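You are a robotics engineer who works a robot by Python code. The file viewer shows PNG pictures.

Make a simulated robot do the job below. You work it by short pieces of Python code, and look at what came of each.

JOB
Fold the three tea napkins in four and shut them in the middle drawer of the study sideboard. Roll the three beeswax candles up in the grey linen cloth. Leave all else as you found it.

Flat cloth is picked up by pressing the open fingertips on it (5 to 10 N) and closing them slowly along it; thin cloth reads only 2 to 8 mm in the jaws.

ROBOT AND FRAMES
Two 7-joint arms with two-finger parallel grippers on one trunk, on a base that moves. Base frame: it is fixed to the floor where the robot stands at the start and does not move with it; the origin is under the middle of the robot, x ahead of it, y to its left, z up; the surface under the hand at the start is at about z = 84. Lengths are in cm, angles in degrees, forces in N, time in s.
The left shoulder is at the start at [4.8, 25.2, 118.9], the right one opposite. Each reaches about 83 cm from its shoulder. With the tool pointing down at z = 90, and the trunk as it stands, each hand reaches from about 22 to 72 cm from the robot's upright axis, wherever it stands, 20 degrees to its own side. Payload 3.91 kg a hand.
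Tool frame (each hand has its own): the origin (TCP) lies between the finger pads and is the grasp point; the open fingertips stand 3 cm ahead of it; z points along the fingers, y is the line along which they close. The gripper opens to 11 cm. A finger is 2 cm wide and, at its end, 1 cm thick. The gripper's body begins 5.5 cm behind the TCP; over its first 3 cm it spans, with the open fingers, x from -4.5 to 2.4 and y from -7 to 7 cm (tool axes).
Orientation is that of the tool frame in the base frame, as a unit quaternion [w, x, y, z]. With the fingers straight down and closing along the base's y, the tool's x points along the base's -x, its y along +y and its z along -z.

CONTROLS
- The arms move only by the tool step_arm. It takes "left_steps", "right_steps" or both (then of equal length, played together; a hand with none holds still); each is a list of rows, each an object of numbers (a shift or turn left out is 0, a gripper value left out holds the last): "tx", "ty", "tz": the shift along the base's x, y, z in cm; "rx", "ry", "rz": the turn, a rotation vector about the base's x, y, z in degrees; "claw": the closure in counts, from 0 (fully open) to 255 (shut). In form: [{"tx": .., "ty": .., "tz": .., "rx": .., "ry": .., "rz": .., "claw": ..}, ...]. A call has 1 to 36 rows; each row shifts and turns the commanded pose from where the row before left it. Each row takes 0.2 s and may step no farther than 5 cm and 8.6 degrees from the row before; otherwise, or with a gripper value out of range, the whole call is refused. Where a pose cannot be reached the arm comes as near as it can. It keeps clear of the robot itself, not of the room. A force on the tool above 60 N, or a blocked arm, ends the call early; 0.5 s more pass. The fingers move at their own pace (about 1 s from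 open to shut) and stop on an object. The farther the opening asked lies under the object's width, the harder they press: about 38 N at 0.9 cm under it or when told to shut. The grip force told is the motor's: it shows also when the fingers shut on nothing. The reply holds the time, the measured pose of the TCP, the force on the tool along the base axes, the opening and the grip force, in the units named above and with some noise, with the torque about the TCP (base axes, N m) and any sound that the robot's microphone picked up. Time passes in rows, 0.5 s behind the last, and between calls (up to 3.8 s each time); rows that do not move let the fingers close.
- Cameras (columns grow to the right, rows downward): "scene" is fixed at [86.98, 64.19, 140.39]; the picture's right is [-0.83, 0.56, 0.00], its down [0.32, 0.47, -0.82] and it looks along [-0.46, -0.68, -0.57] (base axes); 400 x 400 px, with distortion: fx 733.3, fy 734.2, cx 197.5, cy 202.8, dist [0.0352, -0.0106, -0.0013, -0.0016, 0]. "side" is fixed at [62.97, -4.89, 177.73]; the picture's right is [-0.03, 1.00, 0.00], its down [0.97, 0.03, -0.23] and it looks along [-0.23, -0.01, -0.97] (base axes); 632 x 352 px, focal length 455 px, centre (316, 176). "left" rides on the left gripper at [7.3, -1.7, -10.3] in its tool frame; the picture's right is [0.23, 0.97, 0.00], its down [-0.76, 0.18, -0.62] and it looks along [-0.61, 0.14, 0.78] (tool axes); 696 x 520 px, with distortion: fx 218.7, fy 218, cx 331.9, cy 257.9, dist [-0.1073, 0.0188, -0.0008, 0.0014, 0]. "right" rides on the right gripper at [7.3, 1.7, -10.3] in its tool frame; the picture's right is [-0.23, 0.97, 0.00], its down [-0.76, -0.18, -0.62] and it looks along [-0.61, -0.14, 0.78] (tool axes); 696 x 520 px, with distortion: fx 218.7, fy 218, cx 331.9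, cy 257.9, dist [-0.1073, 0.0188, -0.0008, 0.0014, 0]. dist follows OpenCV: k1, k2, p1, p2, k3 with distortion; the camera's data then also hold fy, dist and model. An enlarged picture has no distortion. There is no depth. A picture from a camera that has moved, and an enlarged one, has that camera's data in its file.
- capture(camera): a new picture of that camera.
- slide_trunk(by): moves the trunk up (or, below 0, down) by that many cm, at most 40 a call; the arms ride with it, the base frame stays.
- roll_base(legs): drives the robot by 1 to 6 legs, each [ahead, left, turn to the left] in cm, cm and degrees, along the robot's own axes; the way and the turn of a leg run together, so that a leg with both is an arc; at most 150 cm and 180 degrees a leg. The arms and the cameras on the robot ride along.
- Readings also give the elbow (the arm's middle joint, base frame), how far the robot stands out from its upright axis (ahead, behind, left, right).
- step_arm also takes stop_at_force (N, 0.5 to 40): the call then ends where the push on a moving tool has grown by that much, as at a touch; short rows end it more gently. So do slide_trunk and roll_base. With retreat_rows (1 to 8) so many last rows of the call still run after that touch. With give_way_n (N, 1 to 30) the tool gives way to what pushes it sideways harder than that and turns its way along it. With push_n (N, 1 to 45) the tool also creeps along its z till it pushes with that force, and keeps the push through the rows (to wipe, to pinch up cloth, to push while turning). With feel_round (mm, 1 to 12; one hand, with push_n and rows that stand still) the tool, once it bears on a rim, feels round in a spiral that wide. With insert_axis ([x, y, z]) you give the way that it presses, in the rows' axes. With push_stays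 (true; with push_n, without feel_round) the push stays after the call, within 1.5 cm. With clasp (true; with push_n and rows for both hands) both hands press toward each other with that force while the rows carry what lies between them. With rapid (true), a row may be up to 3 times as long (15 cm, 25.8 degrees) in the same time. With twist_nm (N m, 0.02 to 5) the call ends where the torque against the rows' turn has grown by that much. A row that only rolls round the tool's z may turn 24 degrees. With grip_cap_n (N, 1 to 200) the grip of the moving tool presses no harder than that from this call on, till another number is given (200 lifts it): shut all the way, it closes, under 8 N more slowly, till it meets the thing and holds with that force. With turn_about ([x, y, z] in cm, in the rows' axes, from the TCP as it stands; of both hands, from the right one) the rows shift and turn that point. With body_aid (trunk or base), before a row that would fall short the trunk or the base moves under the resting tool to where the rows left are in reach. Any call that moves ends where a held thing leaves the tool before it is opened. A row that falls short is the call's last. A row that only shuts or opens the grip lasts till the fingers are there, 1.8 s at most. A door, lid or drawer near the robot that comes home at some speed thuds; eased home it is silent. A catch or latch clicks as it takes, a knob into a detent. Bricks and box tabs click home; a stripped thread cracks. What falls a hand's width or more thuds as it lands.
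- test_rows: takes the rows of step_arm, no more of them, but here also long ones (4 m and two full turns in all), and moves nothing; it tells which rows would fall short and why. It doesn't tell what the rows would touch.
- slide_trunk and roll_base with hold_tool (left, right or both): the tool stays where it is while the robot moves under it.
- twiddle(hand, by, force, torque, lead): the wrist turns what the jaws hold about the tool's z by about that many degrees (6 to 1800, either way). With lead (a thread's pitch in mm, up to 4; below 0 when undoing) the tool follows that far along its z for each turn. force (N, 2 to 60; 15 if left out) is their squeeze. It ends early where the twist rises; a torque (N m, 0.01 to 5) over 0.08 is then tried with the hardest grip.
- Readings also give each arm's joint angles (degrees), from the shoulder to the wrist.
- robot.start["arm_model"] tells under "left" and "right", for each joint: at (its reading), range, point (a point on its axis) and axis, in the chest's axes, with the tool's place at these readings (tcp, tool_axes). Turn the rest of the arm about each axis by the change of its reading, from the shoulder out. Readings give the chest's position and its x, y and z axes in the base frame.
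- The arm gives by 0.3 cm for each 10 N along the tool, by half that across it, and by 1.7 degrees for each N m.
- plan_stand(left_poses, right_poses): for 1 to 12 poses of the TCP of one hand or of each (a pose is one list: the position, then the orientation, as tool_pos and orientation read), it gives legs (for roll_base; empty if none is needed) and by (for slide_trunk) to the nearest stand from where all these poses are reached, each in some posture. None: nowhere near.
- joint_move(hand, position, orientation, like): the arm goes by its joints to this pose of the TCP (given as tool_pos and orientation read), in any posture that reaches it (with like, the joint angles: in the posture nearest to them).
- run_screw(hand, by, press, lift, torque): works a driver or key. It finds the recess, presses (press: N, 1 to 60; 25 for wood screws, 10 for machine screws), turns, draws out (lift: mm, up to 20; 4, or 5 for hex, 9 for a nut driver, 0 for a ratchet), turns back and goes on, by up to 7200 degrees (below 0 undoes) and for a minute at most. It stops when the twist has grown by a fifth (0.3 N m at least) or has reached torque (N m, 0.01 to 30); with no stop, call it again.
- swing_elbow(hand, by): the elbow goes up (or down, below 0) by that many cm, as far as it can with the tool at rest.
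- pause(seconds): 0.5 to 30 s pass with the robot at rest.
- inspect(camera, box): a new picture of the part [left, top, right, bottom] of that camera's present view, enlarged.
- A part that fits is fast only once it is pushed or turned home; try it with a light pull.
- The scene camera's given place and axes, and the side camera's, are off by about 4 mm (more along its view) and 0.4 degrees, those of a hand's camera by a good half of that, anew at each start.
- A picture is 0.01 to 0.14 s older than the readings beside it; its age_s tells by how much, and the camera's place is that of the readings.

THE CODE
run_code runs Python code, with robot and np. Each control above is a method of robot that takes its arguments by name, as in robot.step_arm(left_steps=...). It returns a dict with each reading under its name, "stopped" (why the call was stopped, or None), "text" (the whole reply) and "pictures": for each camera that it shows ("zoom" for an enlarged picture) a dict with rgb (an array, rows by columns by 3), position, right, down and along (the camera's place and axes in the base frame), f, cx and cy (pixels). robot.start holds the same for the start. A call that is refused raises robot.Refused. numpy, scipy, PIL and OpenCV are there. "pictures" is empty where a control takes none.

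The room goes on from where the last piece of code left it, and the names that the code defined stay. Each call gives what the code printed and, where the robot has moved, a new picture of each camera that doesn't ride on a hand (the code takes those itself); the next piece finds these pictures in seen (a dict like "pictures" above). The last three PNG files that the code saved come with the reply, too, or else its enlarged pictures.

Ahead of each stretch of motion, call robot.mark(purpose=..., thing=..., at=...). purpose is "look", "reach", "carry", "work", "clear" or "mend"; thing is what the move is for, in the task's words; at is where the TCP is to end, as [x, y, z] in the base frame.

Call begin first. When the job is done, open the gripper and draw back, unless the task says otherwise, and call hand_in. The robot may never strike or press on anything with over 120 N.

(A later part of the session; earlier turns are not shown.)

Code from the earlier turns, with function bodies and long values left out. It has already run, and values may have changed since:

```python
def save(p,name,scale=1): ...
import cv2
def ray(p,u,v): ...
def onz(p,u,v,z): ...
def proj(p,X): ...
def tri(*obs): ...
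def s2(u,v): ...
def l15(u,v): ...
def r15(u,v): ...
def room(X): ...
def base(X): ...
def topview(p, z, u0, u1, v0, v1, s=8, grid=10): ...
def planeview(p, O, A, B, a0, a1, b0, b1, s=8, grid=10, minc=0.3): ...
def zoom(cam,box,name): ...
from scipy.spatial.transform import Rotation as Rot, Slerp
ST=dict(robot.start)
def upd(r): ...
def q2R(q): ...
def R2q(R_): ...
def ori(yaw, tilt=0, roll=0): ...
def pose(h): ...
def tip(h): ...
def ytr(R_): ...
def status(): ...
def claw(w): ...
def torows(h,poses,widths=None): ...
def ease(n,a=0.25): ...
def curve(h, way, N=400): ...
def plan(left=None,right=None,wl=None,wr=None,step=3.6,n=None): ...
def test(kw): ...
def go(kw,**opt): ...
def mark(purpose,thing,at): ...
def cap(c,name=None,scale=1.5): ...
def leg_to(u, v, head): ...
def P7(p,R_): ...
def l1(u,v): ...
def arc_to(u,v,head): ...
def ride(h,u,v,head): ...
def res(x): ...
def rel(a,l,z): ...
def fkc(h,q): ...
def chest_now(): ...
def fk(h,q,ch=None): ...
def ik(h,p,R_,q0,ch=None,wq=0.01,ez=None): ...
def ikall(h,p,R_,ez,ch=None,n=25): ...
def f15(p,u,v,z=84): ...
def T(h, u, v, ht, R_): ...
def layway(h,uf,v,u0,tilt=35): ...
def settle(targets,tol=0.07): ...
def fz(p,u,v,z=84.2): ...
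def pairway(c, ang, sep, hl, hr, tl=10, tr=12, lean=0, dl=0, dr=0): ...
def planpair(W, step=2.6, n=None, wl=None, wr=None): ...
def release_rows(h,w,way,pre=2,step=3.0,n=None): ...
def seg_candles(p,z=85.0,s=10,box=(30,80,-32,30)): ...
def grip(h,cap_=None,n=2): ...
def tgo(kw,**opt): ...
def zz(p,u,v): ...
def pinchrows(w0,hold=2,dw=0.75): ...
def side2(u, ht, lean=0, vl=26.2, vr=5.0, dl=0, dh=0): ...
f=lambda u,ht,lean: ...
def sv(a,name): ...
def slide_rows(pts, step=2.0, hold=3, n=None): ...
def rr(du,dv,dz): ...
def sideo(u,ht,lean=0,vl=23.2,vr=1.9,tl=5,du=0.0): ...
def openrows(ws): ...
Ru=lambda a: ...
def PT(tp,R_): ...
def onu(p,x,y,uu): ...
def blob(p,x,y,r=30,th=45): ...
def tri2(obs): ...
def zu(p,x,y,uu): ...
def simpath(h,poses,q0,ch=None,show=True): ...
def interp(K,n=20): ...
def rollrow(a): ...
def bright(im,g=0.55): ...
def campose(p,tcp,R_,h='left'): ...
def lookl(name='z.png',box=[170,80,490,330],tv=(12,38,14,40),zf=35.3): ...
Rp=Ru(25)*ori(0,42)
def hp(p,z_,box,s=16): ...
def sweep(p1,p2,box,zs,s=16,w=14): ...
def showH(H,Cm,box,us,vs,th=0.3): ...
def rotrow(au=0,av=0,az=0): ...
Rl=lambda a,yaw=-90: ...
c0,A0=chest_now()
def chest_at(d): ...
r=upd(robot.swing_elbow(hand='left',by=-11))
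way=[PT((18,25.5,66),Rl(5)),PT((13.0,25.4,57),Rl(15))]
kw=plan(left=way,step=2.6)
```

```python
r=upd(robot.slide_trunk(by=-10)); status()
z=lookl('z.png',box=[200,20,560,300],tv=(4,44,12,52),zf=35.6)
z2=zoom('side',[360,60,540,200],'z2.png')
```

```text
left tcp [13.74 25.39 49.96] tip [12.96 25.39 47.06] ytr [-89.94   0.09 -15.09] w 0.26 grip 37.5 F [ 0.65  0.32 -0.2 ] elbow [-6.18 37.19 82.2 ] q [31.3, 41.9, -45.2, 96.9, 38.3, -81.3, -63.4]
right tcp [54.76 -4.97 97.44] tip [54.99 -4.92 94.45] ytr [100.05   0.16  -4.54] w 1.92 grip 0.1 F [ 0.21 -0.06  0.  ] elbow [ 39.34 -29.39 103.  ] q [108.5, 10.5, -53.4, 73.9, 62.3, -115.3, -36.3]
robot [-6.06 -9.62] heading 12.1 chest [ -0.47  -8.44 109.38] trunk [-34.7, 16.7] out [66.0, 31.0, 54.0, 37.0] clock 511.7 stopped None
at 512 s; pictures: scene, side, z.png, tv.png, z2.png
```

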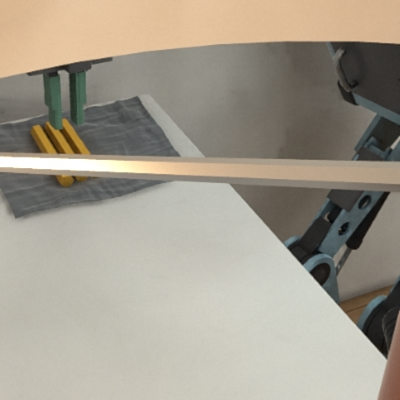

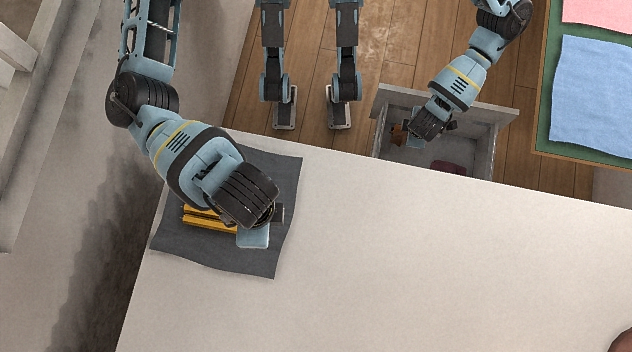

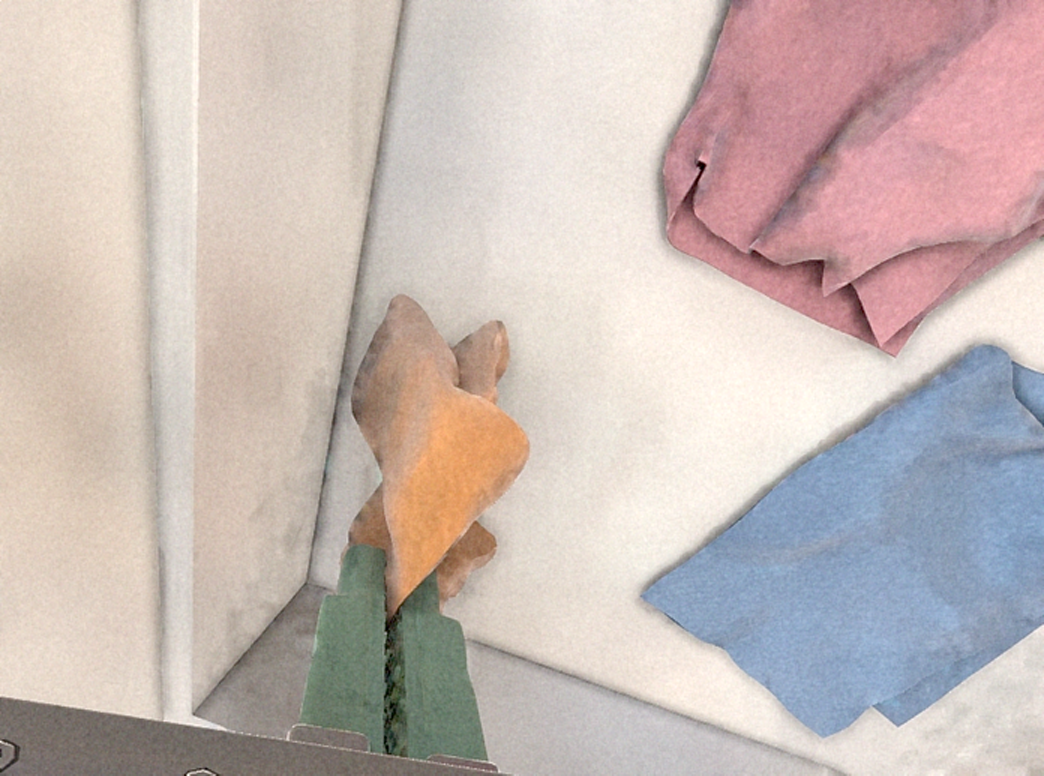

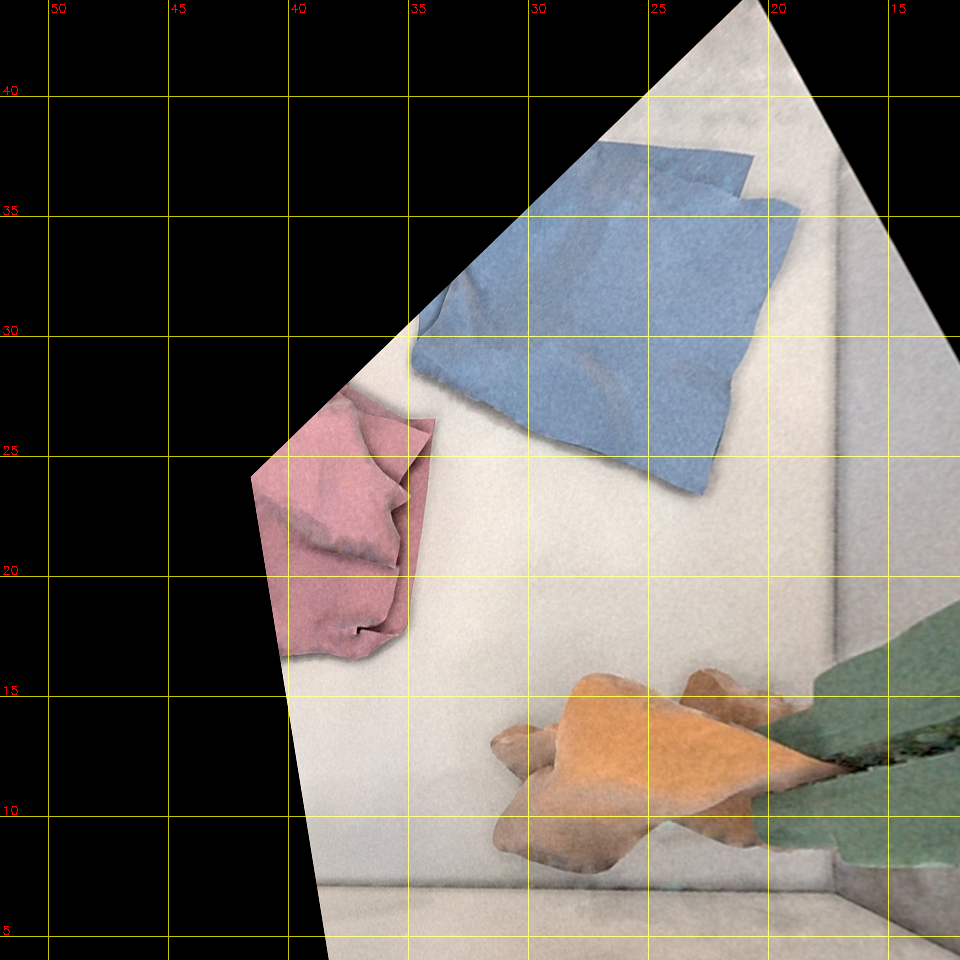

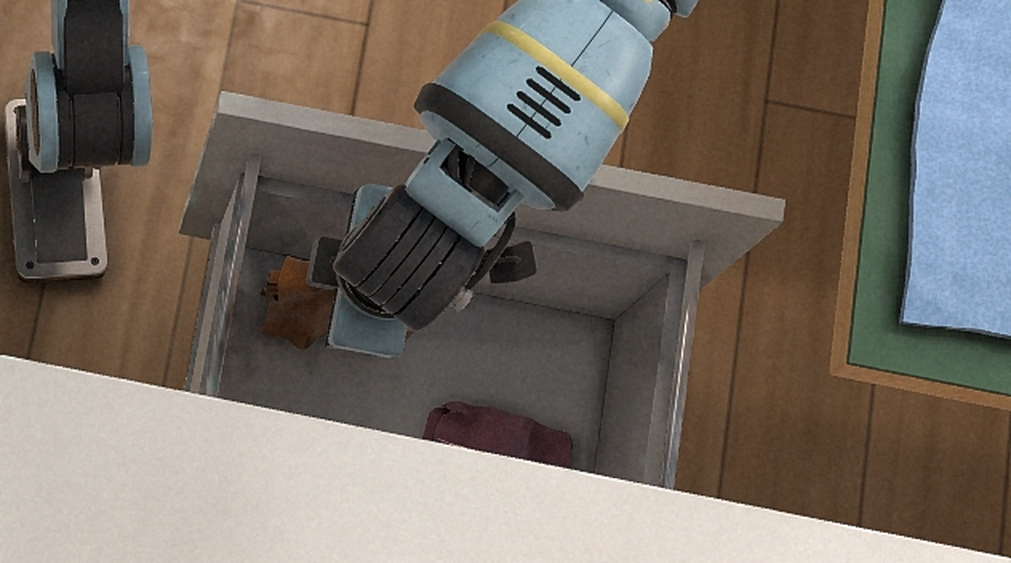

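```python
V=25.5
way=[PT((11.9,V,45.3),Rl(21)),PT((12.6,V,44.5),Rl(22)),PT((15,V,43.9),Rl(22)),PT((17.8,V,42.4),Rl(21)),PT((20.2,V,40.0),Rl(19)),PT((21.7,V,37.9),Rl(17)),PT((22.3,V,36.9),Rl(16))]
kw=plan(left=way,step=1.4); print(len(kw['left_steps']))
o=simpath('left',interp([pose('left')]+way,8),ST['left_joint angles'])
mark('carry','orange tea napkin',way[-1][0])
tgo(kw); status()
z=lookl('z.png',box=[160,40,520,320],tv=(4,44,12,52),zf=35.6)
z2=zoom('side',[360,60,540,200],'z2.png')
```

```text
16
[ 34.  39. -47.  91.  40. -83. -66.] 0.0 [-5.  36.2 81.4]
[ 37.  35. -47.  83.  40. -84. -69.] 0.0 [-2.7 34.7 80.3]
[ 43.  27. -45.  69.  37. -81. -75.] 0.0 [ 1.2 31.5 78.9]
[ 47.  21. -45.  54.  35. -72. -81.] 0.0 [ 4.5 28.4 78.3]
[ 48.  19. -45.  50.  35. -70. -82.] 0.0 [ 5.2 27.8 78.3]
left tcp [23.16 25.5  39.75] tip [22.33 25.5  36.87] ytr [-90.03   0.03 -16.07] w 0.26 grip 37.4 F [0.28 0.15 0.3 ] elbow [ 5.56 28.19 78.61] q [49.2, 20.2, -48.8, 49.7, 38.0, -68.4, -80.5]
right tcp [54.76 -4.97 97.3 ] tip [54.98 -4.92 94.31] ytr [100.05   0.16  -4.37] w 1.92 grip 0.0 F [ 0.12 -0.08  0.1 ] elbow [ 39.34 -29.38 102.91] q [108.4, 10.5, -53.4, 73.9, 62.3, -115.2, -36.3]
robot [-6.06 -9.62] heading 12.1 chest [ -0.47  -8.44 109.38] trunk [-34.7, 16.7] out [66.0, 31.0, 42.0, 37.0] clock 516.1 stopped None
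at 516 s; pictures: scene, side, z.png, tv.png, z2.png
```

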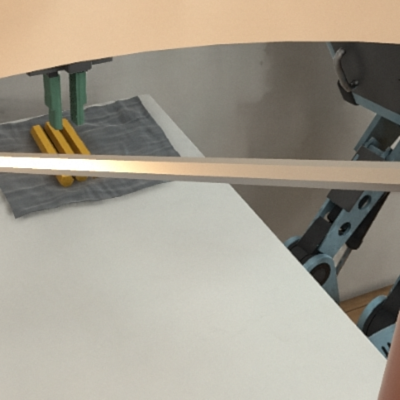

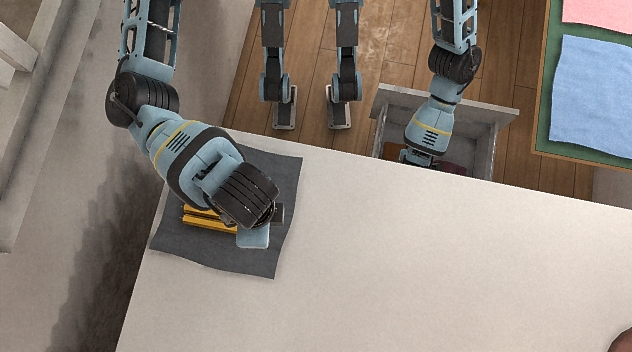

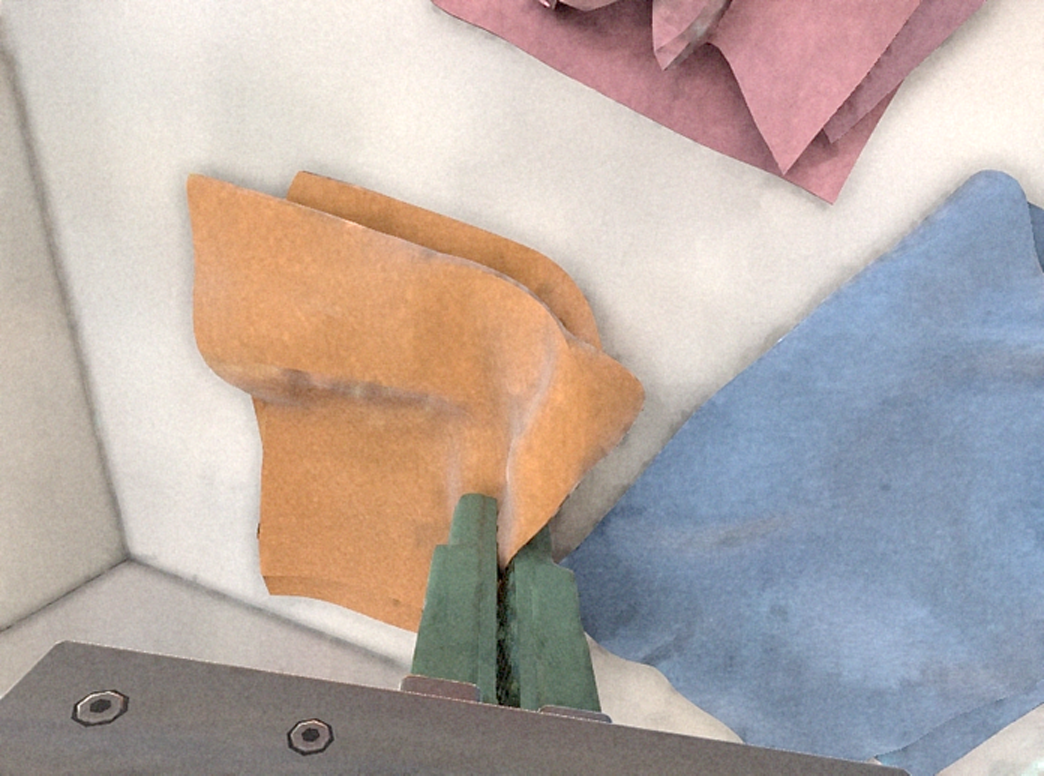

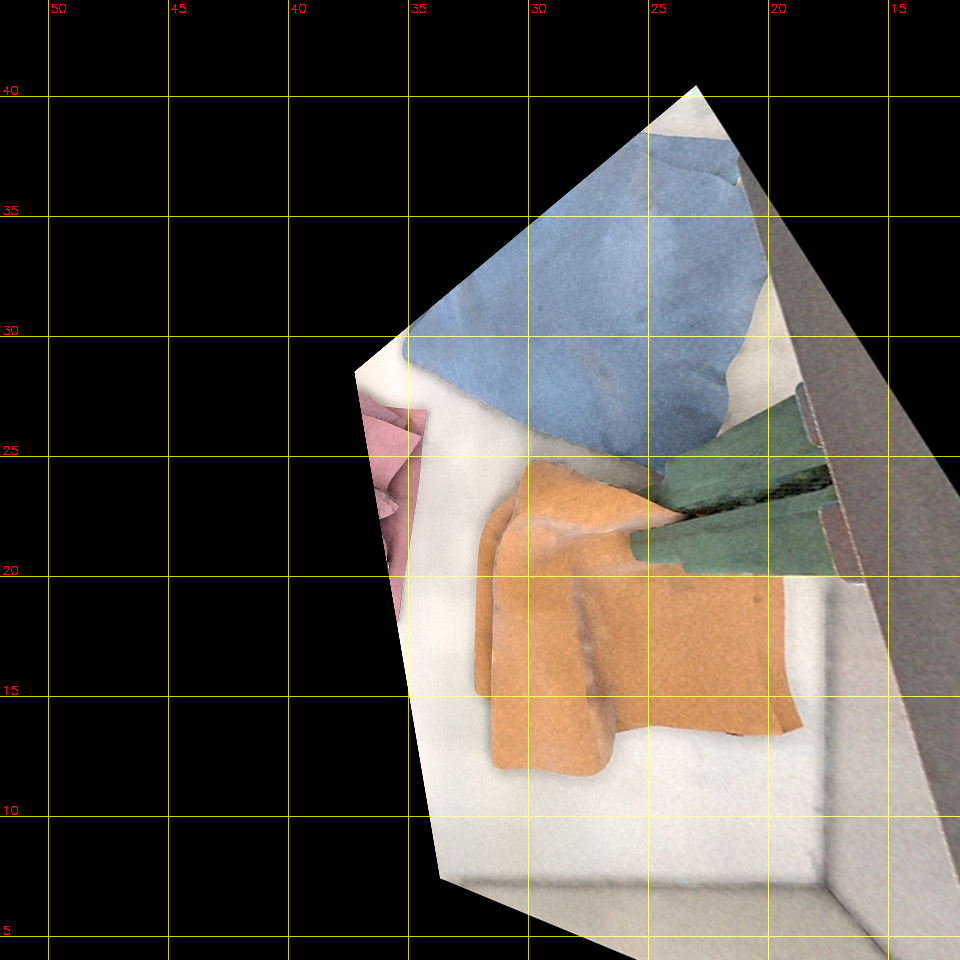

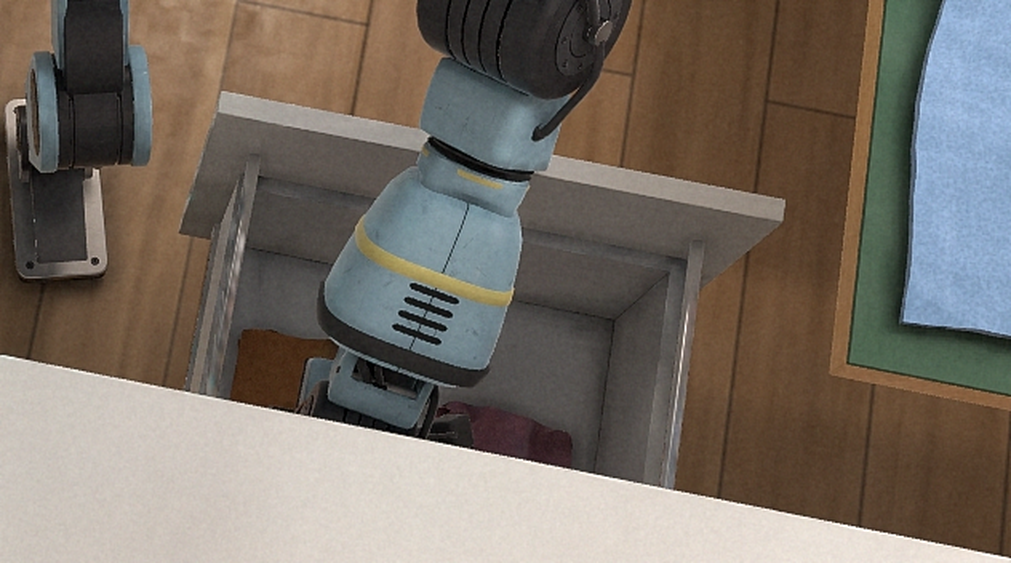

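```python
way=[PT((23.4,V,37.3),Rl(13)),PT((25.2,V,38.4),Rl(8)),PT((26.0,V,41),Rl(4)),PT((24.5,V,47),Rl(3))]
kw=plan(left=way,step=1.7,wl=2.2)
kw['left_steps']=[dict(claw=claw(2.2)),dict(claw=claw(2.2))]+kw['left_steps']
mark('clear','orange tea napkin',way[-1][0])
tgo(kw); status()
z=lookl('z.png',box=[130,0,490,280],tv=(4,44,12,52),zf=35.6)
```

```text
left tcp [24.66 25.52 50.01] tip [24.5  25.54 47.01] ytr [-89.87  -0.31  -3.04] w 2.15 grip 0.0 F [ 0.45 -0.23 -0.3 ] elbow [-1.06 35.23 80.81] q [40.6, 35.6, -44.8, 88.2, 34.5, -74.9, -66.6]
right tcp [54.76 -4.97 97.29] tip [54.98 -4.92 94.3 ] ytr [100.05   0.16  -4.37] w 1.92 grip 0.1 F [ 0.23 -0.16 -0.1 ] elbow [ 39.34 -29.38 102.91] q [108.4, 10.5, -53.4, 73.9, 62.3, -115.2, -36.3]
robot [-6.06 -9.62] heading 12.1 chest [ -0.47  -8.44 109.38] trunk [-34.7, 16.7] out [66.0, 31.0, 51.0, 37.0] clock 519.3 stopped None
at 519 s; pictures: scene, side, z.png, tv.png
```

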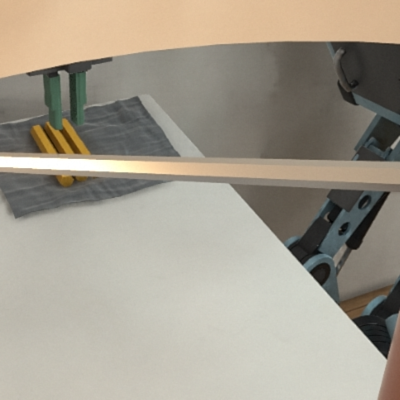

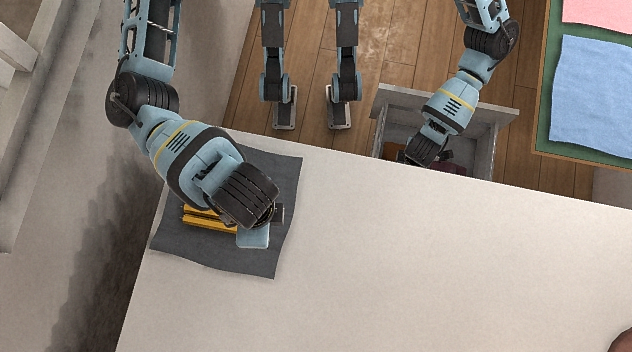

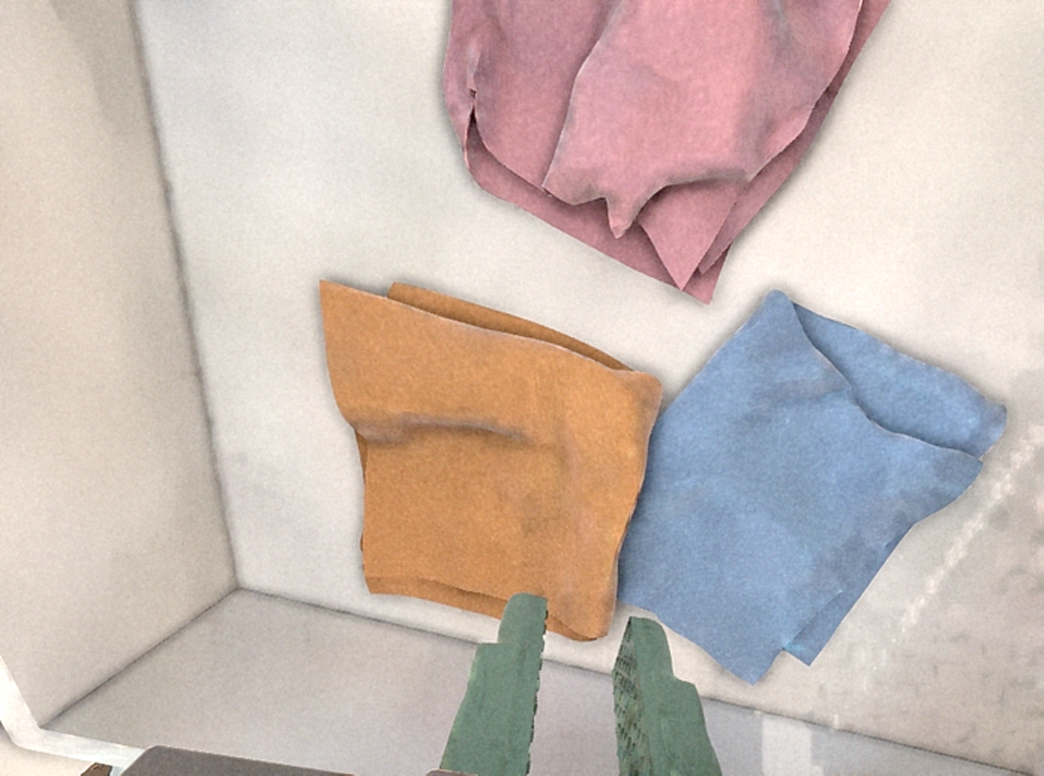

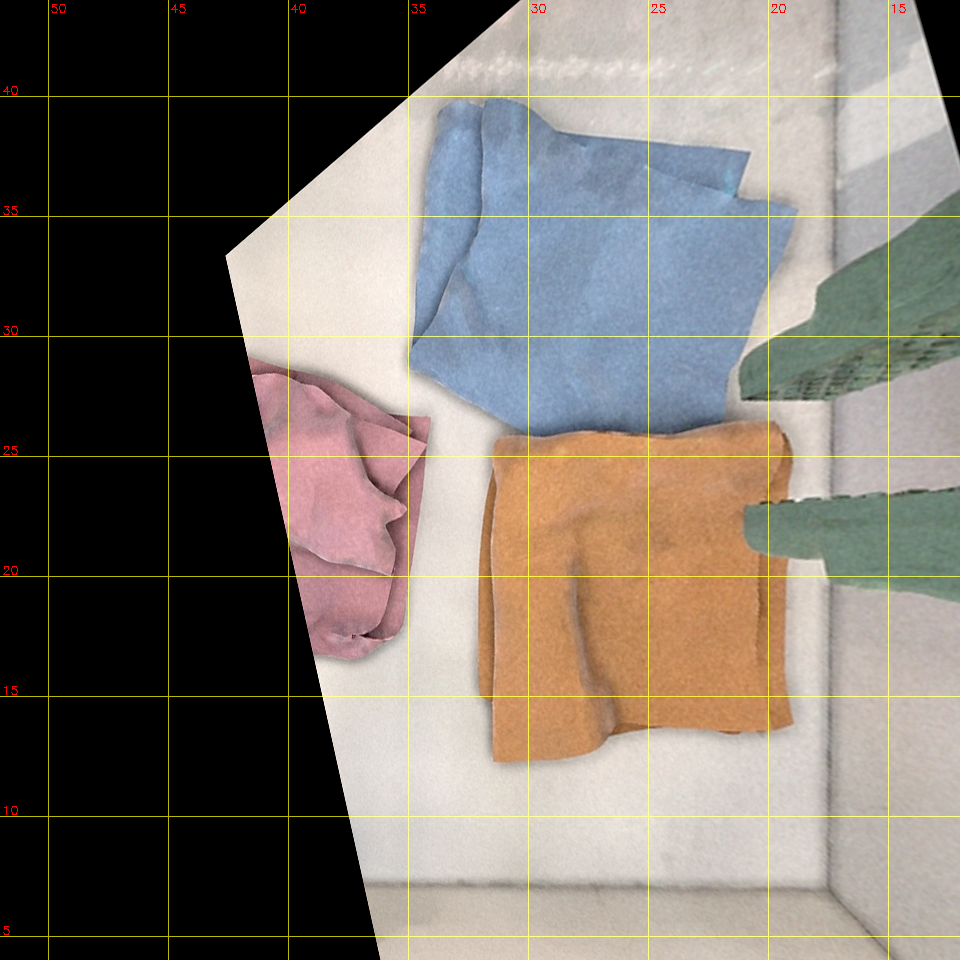

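```python
pl=cap('left'); sv(cv2.resize(bright(pl['rgb'],0.7),None,fx=1.5,fy=1.5,interpolation=cv2.INTER_CUBIC),'left.png')
z=lookl('z.png',box=[250,0,470,130],tv=(12,34,30,50),zf=36.0)
```

```text
at 519 s; pictures: left.png, z.png, tv.png
```

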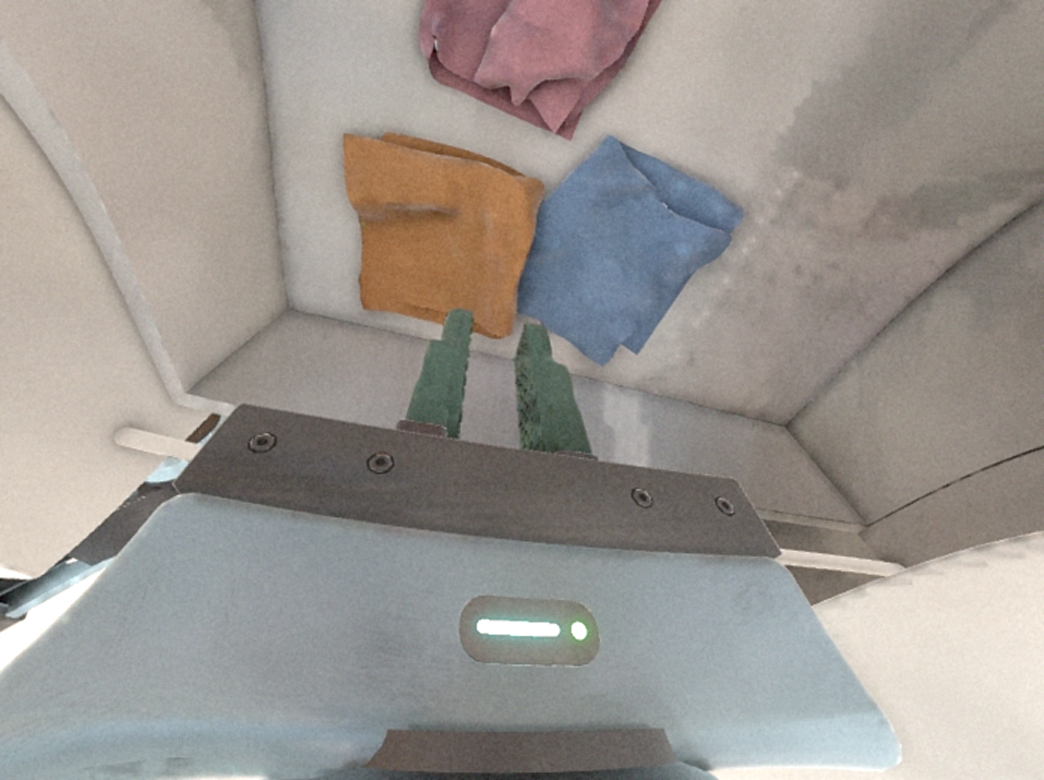

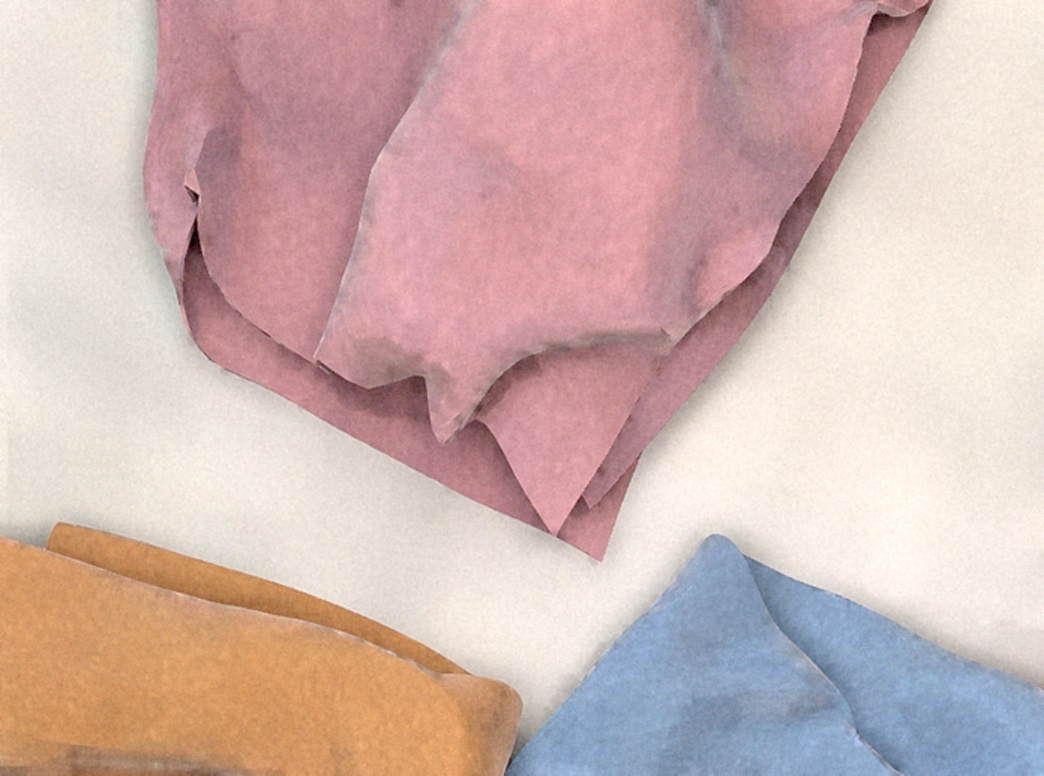

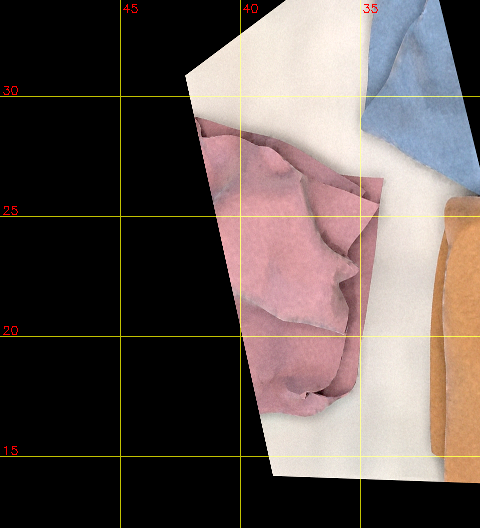

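```python
Rq=lambda t,a=0.8: Rot.from_euler('y',a,degrees=True)*ori(-90,t)
way=[PT((22.5,31.5,42.5),Rq(-9)),PT((20.8,37.0,39.8),Rq(-16)),PT((20.6,38.0,38.4),Rq(-17))]
o=simpath('left',interp([pose('left')]+way,8),ST['left_joint angles'])
for p,R_ in way: print(p+R_.apply([7.3,-1.7,-10.3]))
kw=plan(left=way,step=2.2,wl=4.2); test(kw)
```

```text
[ 39.  36. -45.  85.  31. -72. -67.] 0.0 [-1.7 35.2 80.7]
[ 38.  36. -45.  79.  24. -66. -67.] 0.0 [-2.5 35.  80.5]
[ 37.  35. -44.  72.  19. -62. -68.] 0.0 [-2.7 34.8 80.4]
[ 38.  34. -45.  67.  18. -59. -68.] 0.0 [-2.1 34.4 80.2]
[ 38.  34. -45.  66.  18. -58. -68.] 0.0 [-1.9 34.1 80. ]
[21.   36.63 56.8 ]
[19.31 40.35 54.62]
[19.11 41.09 53.28]
every row is in reach
at 519 s; pictures: scene, side
```

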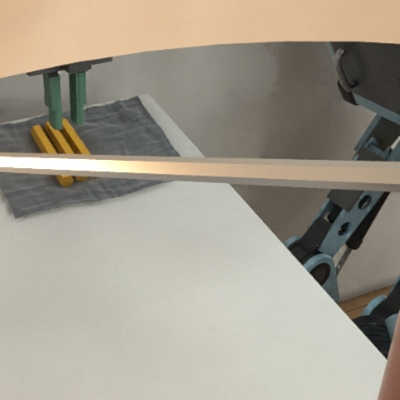

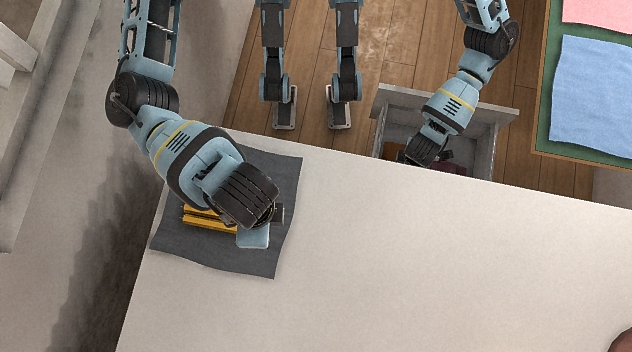

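```python
mark('reach','pink tea napkin',way[-1][0])
go(kw); status(); tq0=room(ST['left_wrist_torque'])
z=lookl('z.png',box=[200,100,470,320],tv=(12,34,30,50),zf=36.2)
```

```text
left tcp [20.64 37.12 41.2 ] tip [20.61 37.98 38.33] ytr [-90.21 -16.68  -0.6 ] w 4.14 grip 0.0 F [-0.13  0.18  0.2 ] elbow [-1.66 34.64 80.4 ] q [39.3, 34.8, -47.8, 66.0, 19.2, -57.2, -66.5]
right tcp [54.76 -4.97 97.29] tip [54.98 -4.92 94.3 ] ytr [100.05   0.16  -4.37] w 1.92 grip 0.1 F [ 0.12 -0.08  0.  ] elbow [ 39.34 -29.38 102.91] q [108.4, 10.5, -53.4, 73.9, 62.3, -115.2, -36.3]
robot [-6.06 -9.62] heading 12.1 chest [ -0.47  -8.44 109.38] trunk [-34.7, 16.7] out [66.0, 31.0, 50.0, 37.0] clock 521.5 stopped None
at 522 s; pictures: scene, side, z.png, tv.png
```

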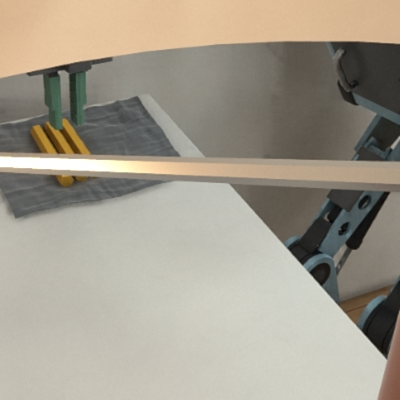

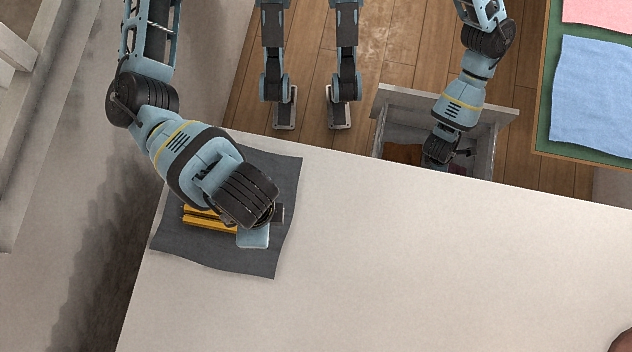

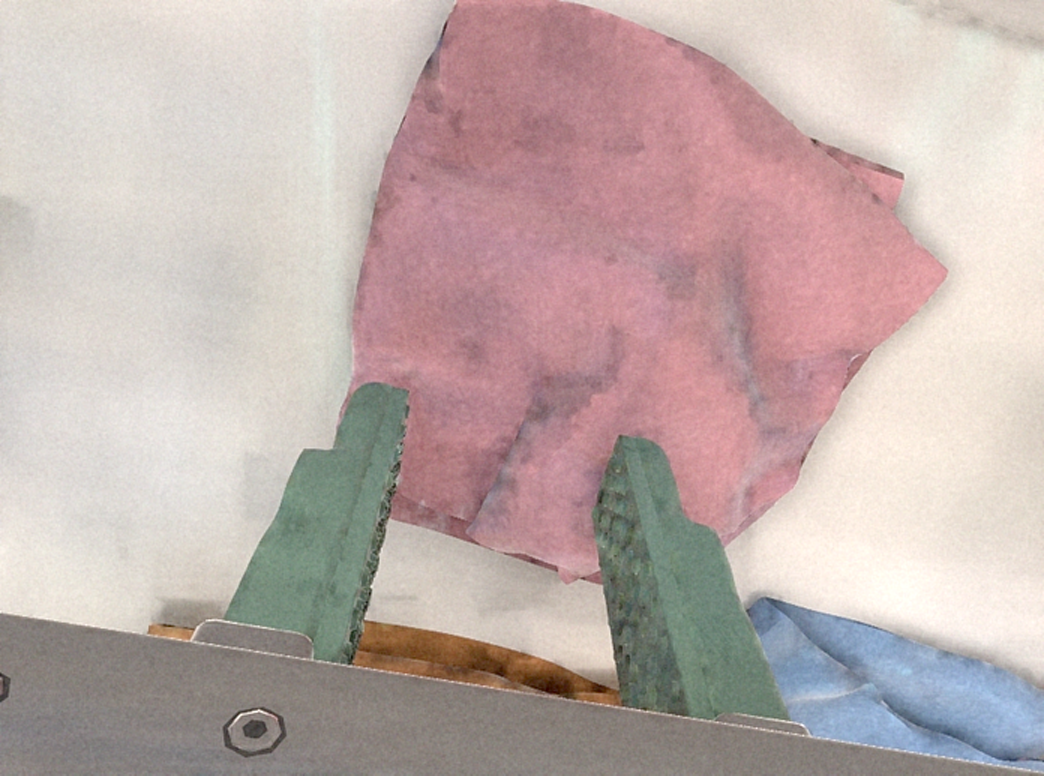

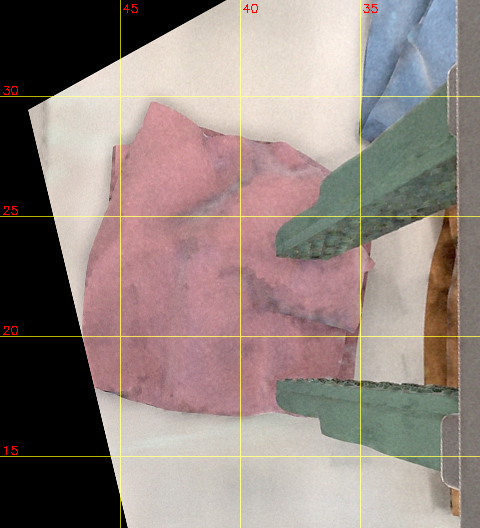

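```python
mark('work','pink tea napkin',pose('left')[0]+[0,0,-2.5])
rows=[rr(0.05,-0.1,-1.0),rr(0.05,0,-0.7)]+[dict(tx=0.) for _ in range(5)]+[dict(claw=claw(w)) for w in (4.9,5.6,6.3,7.0,7.7,8.4,8.4)]
r=upd(robot.step_arm(left_steps=rows,push_n=7))
status(); print(room(ST['left_wrist_torque'])-tq0)
z=lookl('z.png',box=[180,80,490,320],tv=(12,34,30,50),zf=36.0)
```

```text
left tcp [20.77 37.4  38.39] tip [20.77 38.26 35.52] ytr [-89.96 -16.65   0.01] w 8.44 grip 0.1 F [-0.24  0.77  5.6 ] elbow [ 0.01 32.7  79.39] q [41.4, 30.4, -48.4, 55.3, 18.5, -50.8, -68.2]
right tcp [54.74 -4.99 97.31] tip [54.96 -4.95 94.32] ytr [100.05   0.16  -4.37] w 1.92 grip 0.0 F [ 0.13 -0.18  0.  ] elbow [ 39.34 -29.38 102.91] q [108.4, 10.5, -53.4, 73.9, 62.3, -115.2, -36.3]
robot [-6.06 -9.62] heading 12.1 chest [ -0.48  -8.46 109.38] trunk [-34.7, 16.7] out [66.0, 31.0, 48.0, 37.0] clock 530.3 stopped None
[-0.01 -0.19  0.03]
at 530 s; pictures: scene, side, z.png, tv.png
```

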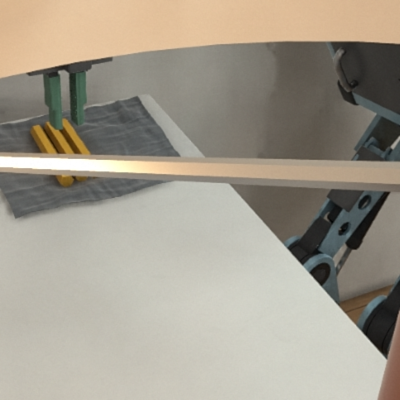

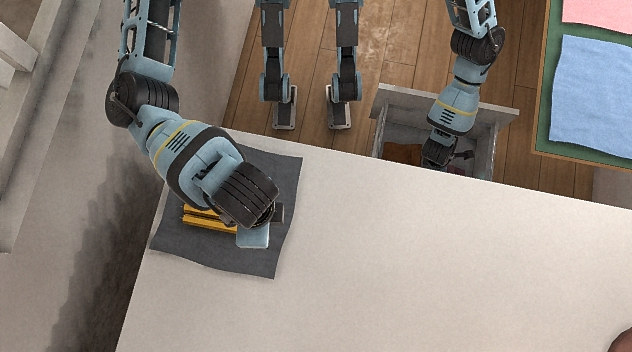

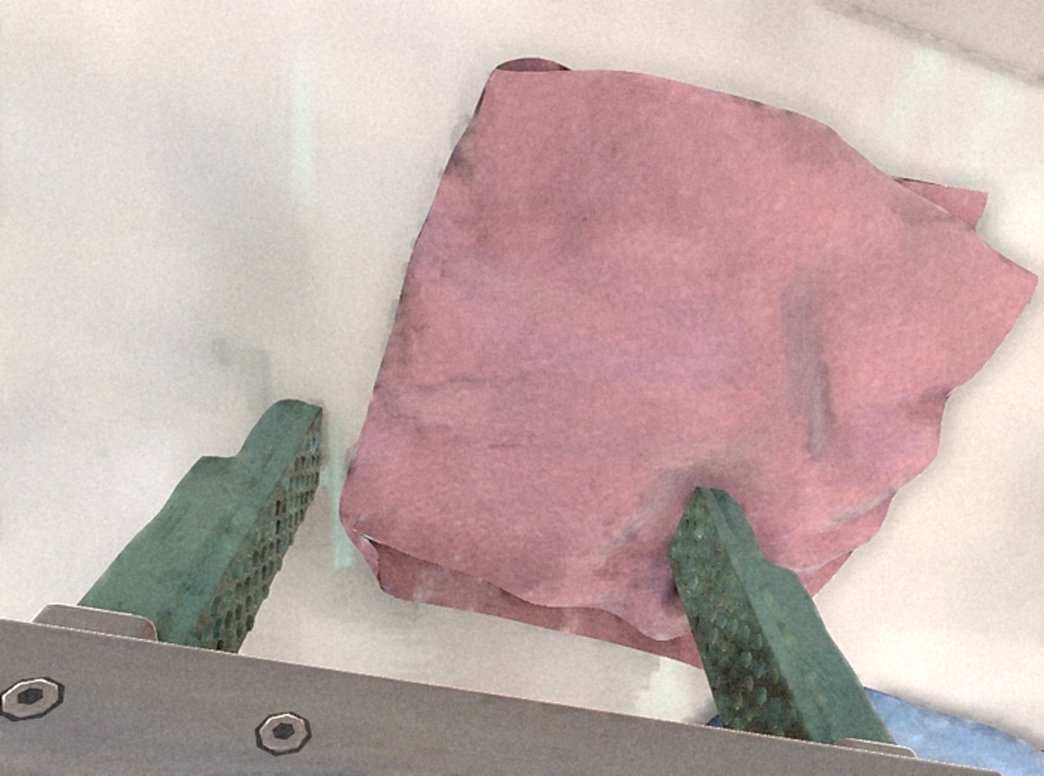

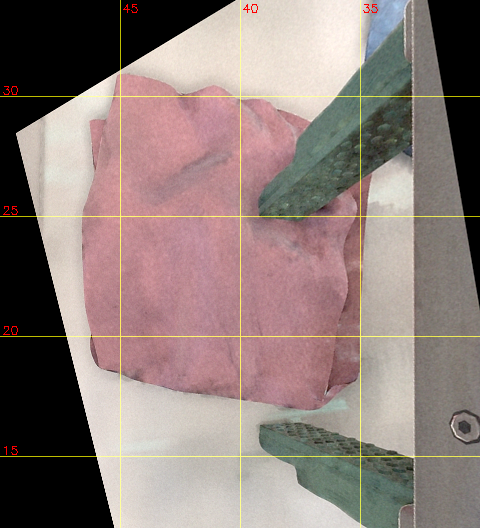

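```python
way=[PT((20.8,37.6,38.2),Rq(-16)),PT((21,35.5,43),Rq(-12)),PT((21,31,49.5),Rq(-6,0))]
kw=plan(left=way,step=2.6)
for i,rw in enumerate(kw['left_steps']):
    if i>=3: rw['claw']=claw(3.0)
mark('clear','pink tea napkin',way[-1][0])
tgo(kw); status()
z=lookl('z.png',box=[170,0,530,280],tv=(6,44,14,52),zf=35.8)
```

```text
left tcp [20.96 30.71 52.25] tip [20.92 31.04 49.27] ytr [-89.99  -6.28  -0.71] w 3.0 grip 0.2 F [ 0.19  0.64 -0.6 ] elbow [-4.97 39.03 83.69] q [34.7, 45.2, -43.1, 97.9, 31.1, -73.8, -62.8]
right tcp [54.76 -4.97 97.29] tip [54.99 -4.92 94.3 ] ytr [100.05   0.16  -4.37] w 1.92 grip 0.0 F [ 0.21 -0.06 -0.1 ] elbow [ 39.34 -29.38 102.91] q [108.4, 10.5, -53.4, 73.9, 62.3, -115.2, -36.3]
robot [-6.06 -9.62] heading 12.1 chest [ -0.46  -8.44 109.38] trunk [-34.8, 16.7] out [66.0, 31.0, 56.0, 37.0] clock 532.4 stopped None
at 532 s; pictures: scene, side, z.png, tv.png
```

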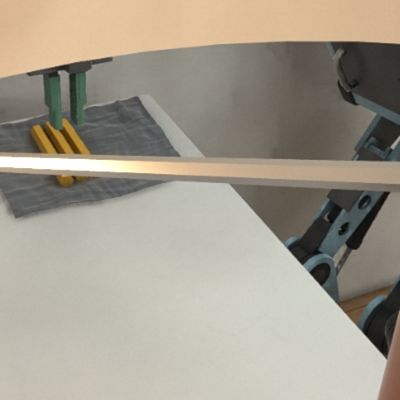

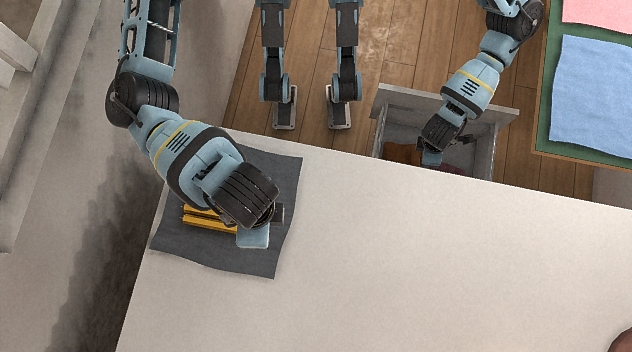

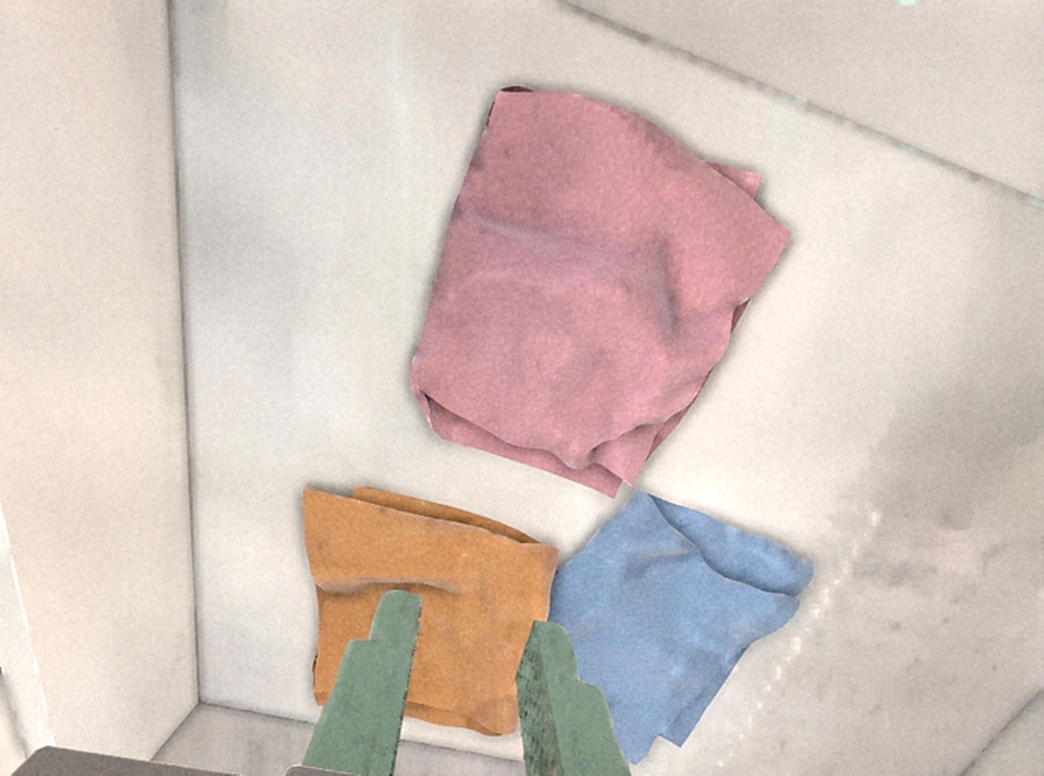

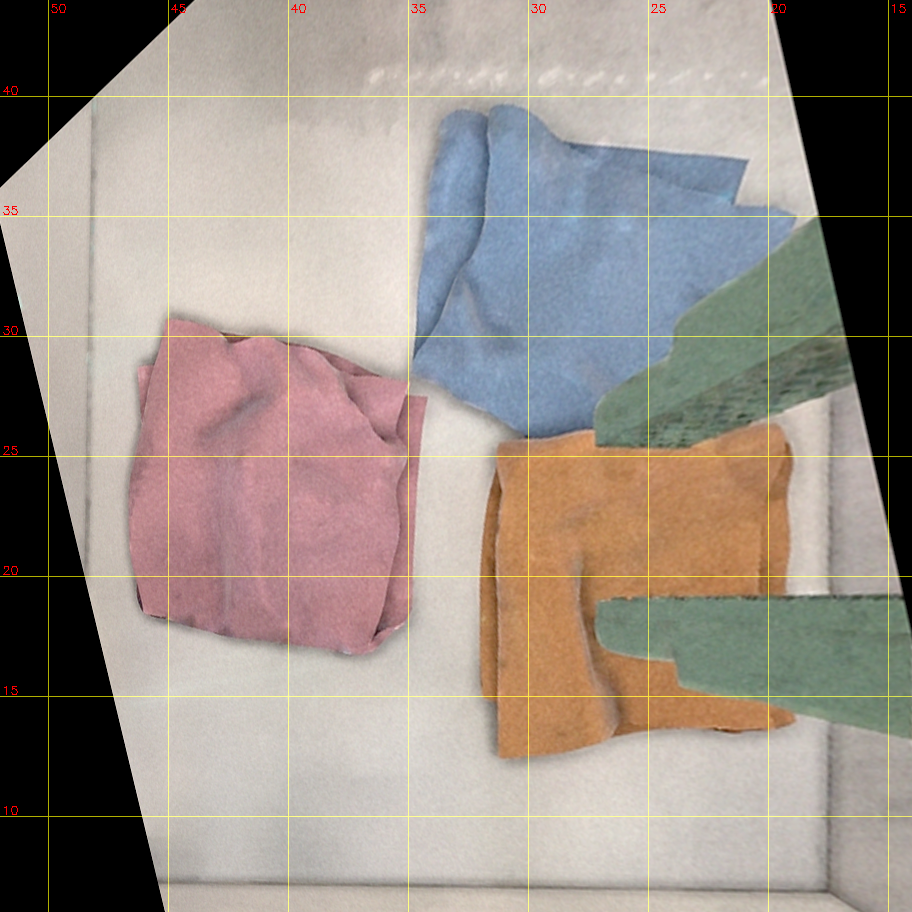

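```python
mark('clear','pink tea napkin',pose('left')[0]+[0,0,10])
r=upd(robot.slide_trunk(by=10)); status()
print(ytr(Rp),Rp.apply([0,0,1]))
sl=Slerp([0,1],Rot.concatenate([pose('left')[1],Rp]))
way=[PT((15,29,62.5),sl(0.3)),PT((7.5,28.5,63),sl(0.62)),PT((1.3,29,60),sl(0.9)),PT((0.5,30,54),Rp),PT((2.6,30,51.3),Rp)]
ps_=interp([pose('left')]+way,20)
o=simpath('left',ps_,ST['left_joint angles'])
for p,R_ in ps_[1::2]:
    pts=np.array([[x,y,-5.5] for x in(-4.5,2.4) for y in(-7,7)]+[[7.3,-1.7,-10.3],[0,0,3]]); W=p+R_.apply(pts)
    print('lowest body',W[:4][np.argmin(W[:4,2])].round(1),'cam',W[4].round(1),'tip',W[5].round(1))
kw=plan(left=way,step=3.6,wl=0); print(len(kw['left_steps'])); test(kw)
```

```text
left tcp [21.32 30.3  54.31] tip [21.3  30.62 51.33] ytr [-89.97  -6.15  -0.38] w 3.0 grip 0.1 F [-0.14 -0.33 -0.2 ] elbow [-4.68 39.19 85.4 ] q [35.0, 45.4, -44.1, 98.2, 31.8, -74.1, -62.3]
right tcp [54.8  -5.05 99.6 ] tip [55.03 -4.99 96.61] ytr [100.14   0.4   -4.62] w 1.92 grip 0.0 F [0.2  0.03 0.  ] elbow [ 39.18 -29.13 104.99] q [108.0, 10.0, -53.0, 72.8, 62.1, -115.5, -36.9]
robot [-6.06 -9.62] heading 12.1 chest [ -0.73  -8.62 110.94] trunk [-36.4, 15.1] out [66.0, 30.0, 56.0, 37.0] clock 533.4 stopped the arm was blocked (no touch is felt); the commanded pose is now the measured one
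[-20.83  37.33  32.11] [ 0.67  0.31 -0.67]
[ 31.  52. -42. 110.  32. -74. -52.] 0.0 [-7.2 41.4 88. ]
[ 18.  63. -34. 127.  29. -70. -32.] 0.0 [-11.5  44.3  93.1]
[ -4.  64. -21. 134.  15. -60. -15.] 0.0 [-16.6  44.   95.7]
[-25.  60. -11. 136.  -4. -51.   3.] 0.0 [-22.3  41.8  97.8]
[-38.  51.  -5. 135. -24. -41.  19.] 0.0 [-27.9  37.5  99.2]
[-43.  36.  -3. 127. -44. -28.  36.] 0.0 [-32.7  30.3  99.1]
[-41.  26.  -1. 120. -61. -21.  52.] 0.0 [-34.   24.9  97.1]
[-36.  18.   2. 111. -78. -13.  68.] 0.0 [-33.5  20.7  94.2]
[-32.  17.   0. 105. -91. -14.  82.] 0.0 [-32.5  20.4  92.5]
[-29.  17.  -0. 102. -91. -14.  81.] 0.0 [-31.5  20.3  91. ]
[-28.  16.  -0. 102. -88. -13.  77.] 0.0 [-31.1  20.1  90.3]
lowest body [11.4 23.3 66.2] cam [13.6 35.5 72.2] tip [18.3 29.7 58.9]
lowest body [ 5.8 28.  68.9] cam [ 7.4 34.3 74.7] tip [15.  29.  62.5]
lowest body [ 1.5 26.  67.8] cam [ 1.  32.6 73.3] tip [11.2 28.6 62.8]
lowest body [-2.2 24.1 66.7] cam [-4.9 30.7 71.7] tip [ 7.5 28.5 63. ]
lowest body [-5.5 22.8 64.7] cam [-9.9 29.  68.9] tip [ 3.7 28.7 62. ]
lowest body [-7.  21.6 61.8] cam [-13.   27.   65.1] tip [ 1.3 29.  60. ]
lowest body [-7.2 21.7 58.5] cam [-13.6  26.7  61.4] tip [ 0.7 29.5 56.9]
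lowest body [-7.  21.7 55.3] cam [-13.8  26.3  57.8] tip [ 0.5 30.  54. ]
lowest body [-6.4 21.7 53.6] cam [-13.2  26.3  56.1] tip [ 1.1 30.  52.3]
lowest body [-4.9 21.7 52.6] cam [-11.7  26.3  55.1] tip [ 2.6 30.  51.3]
21
every row is in reach
at 533 s; pictures: scene, side
```

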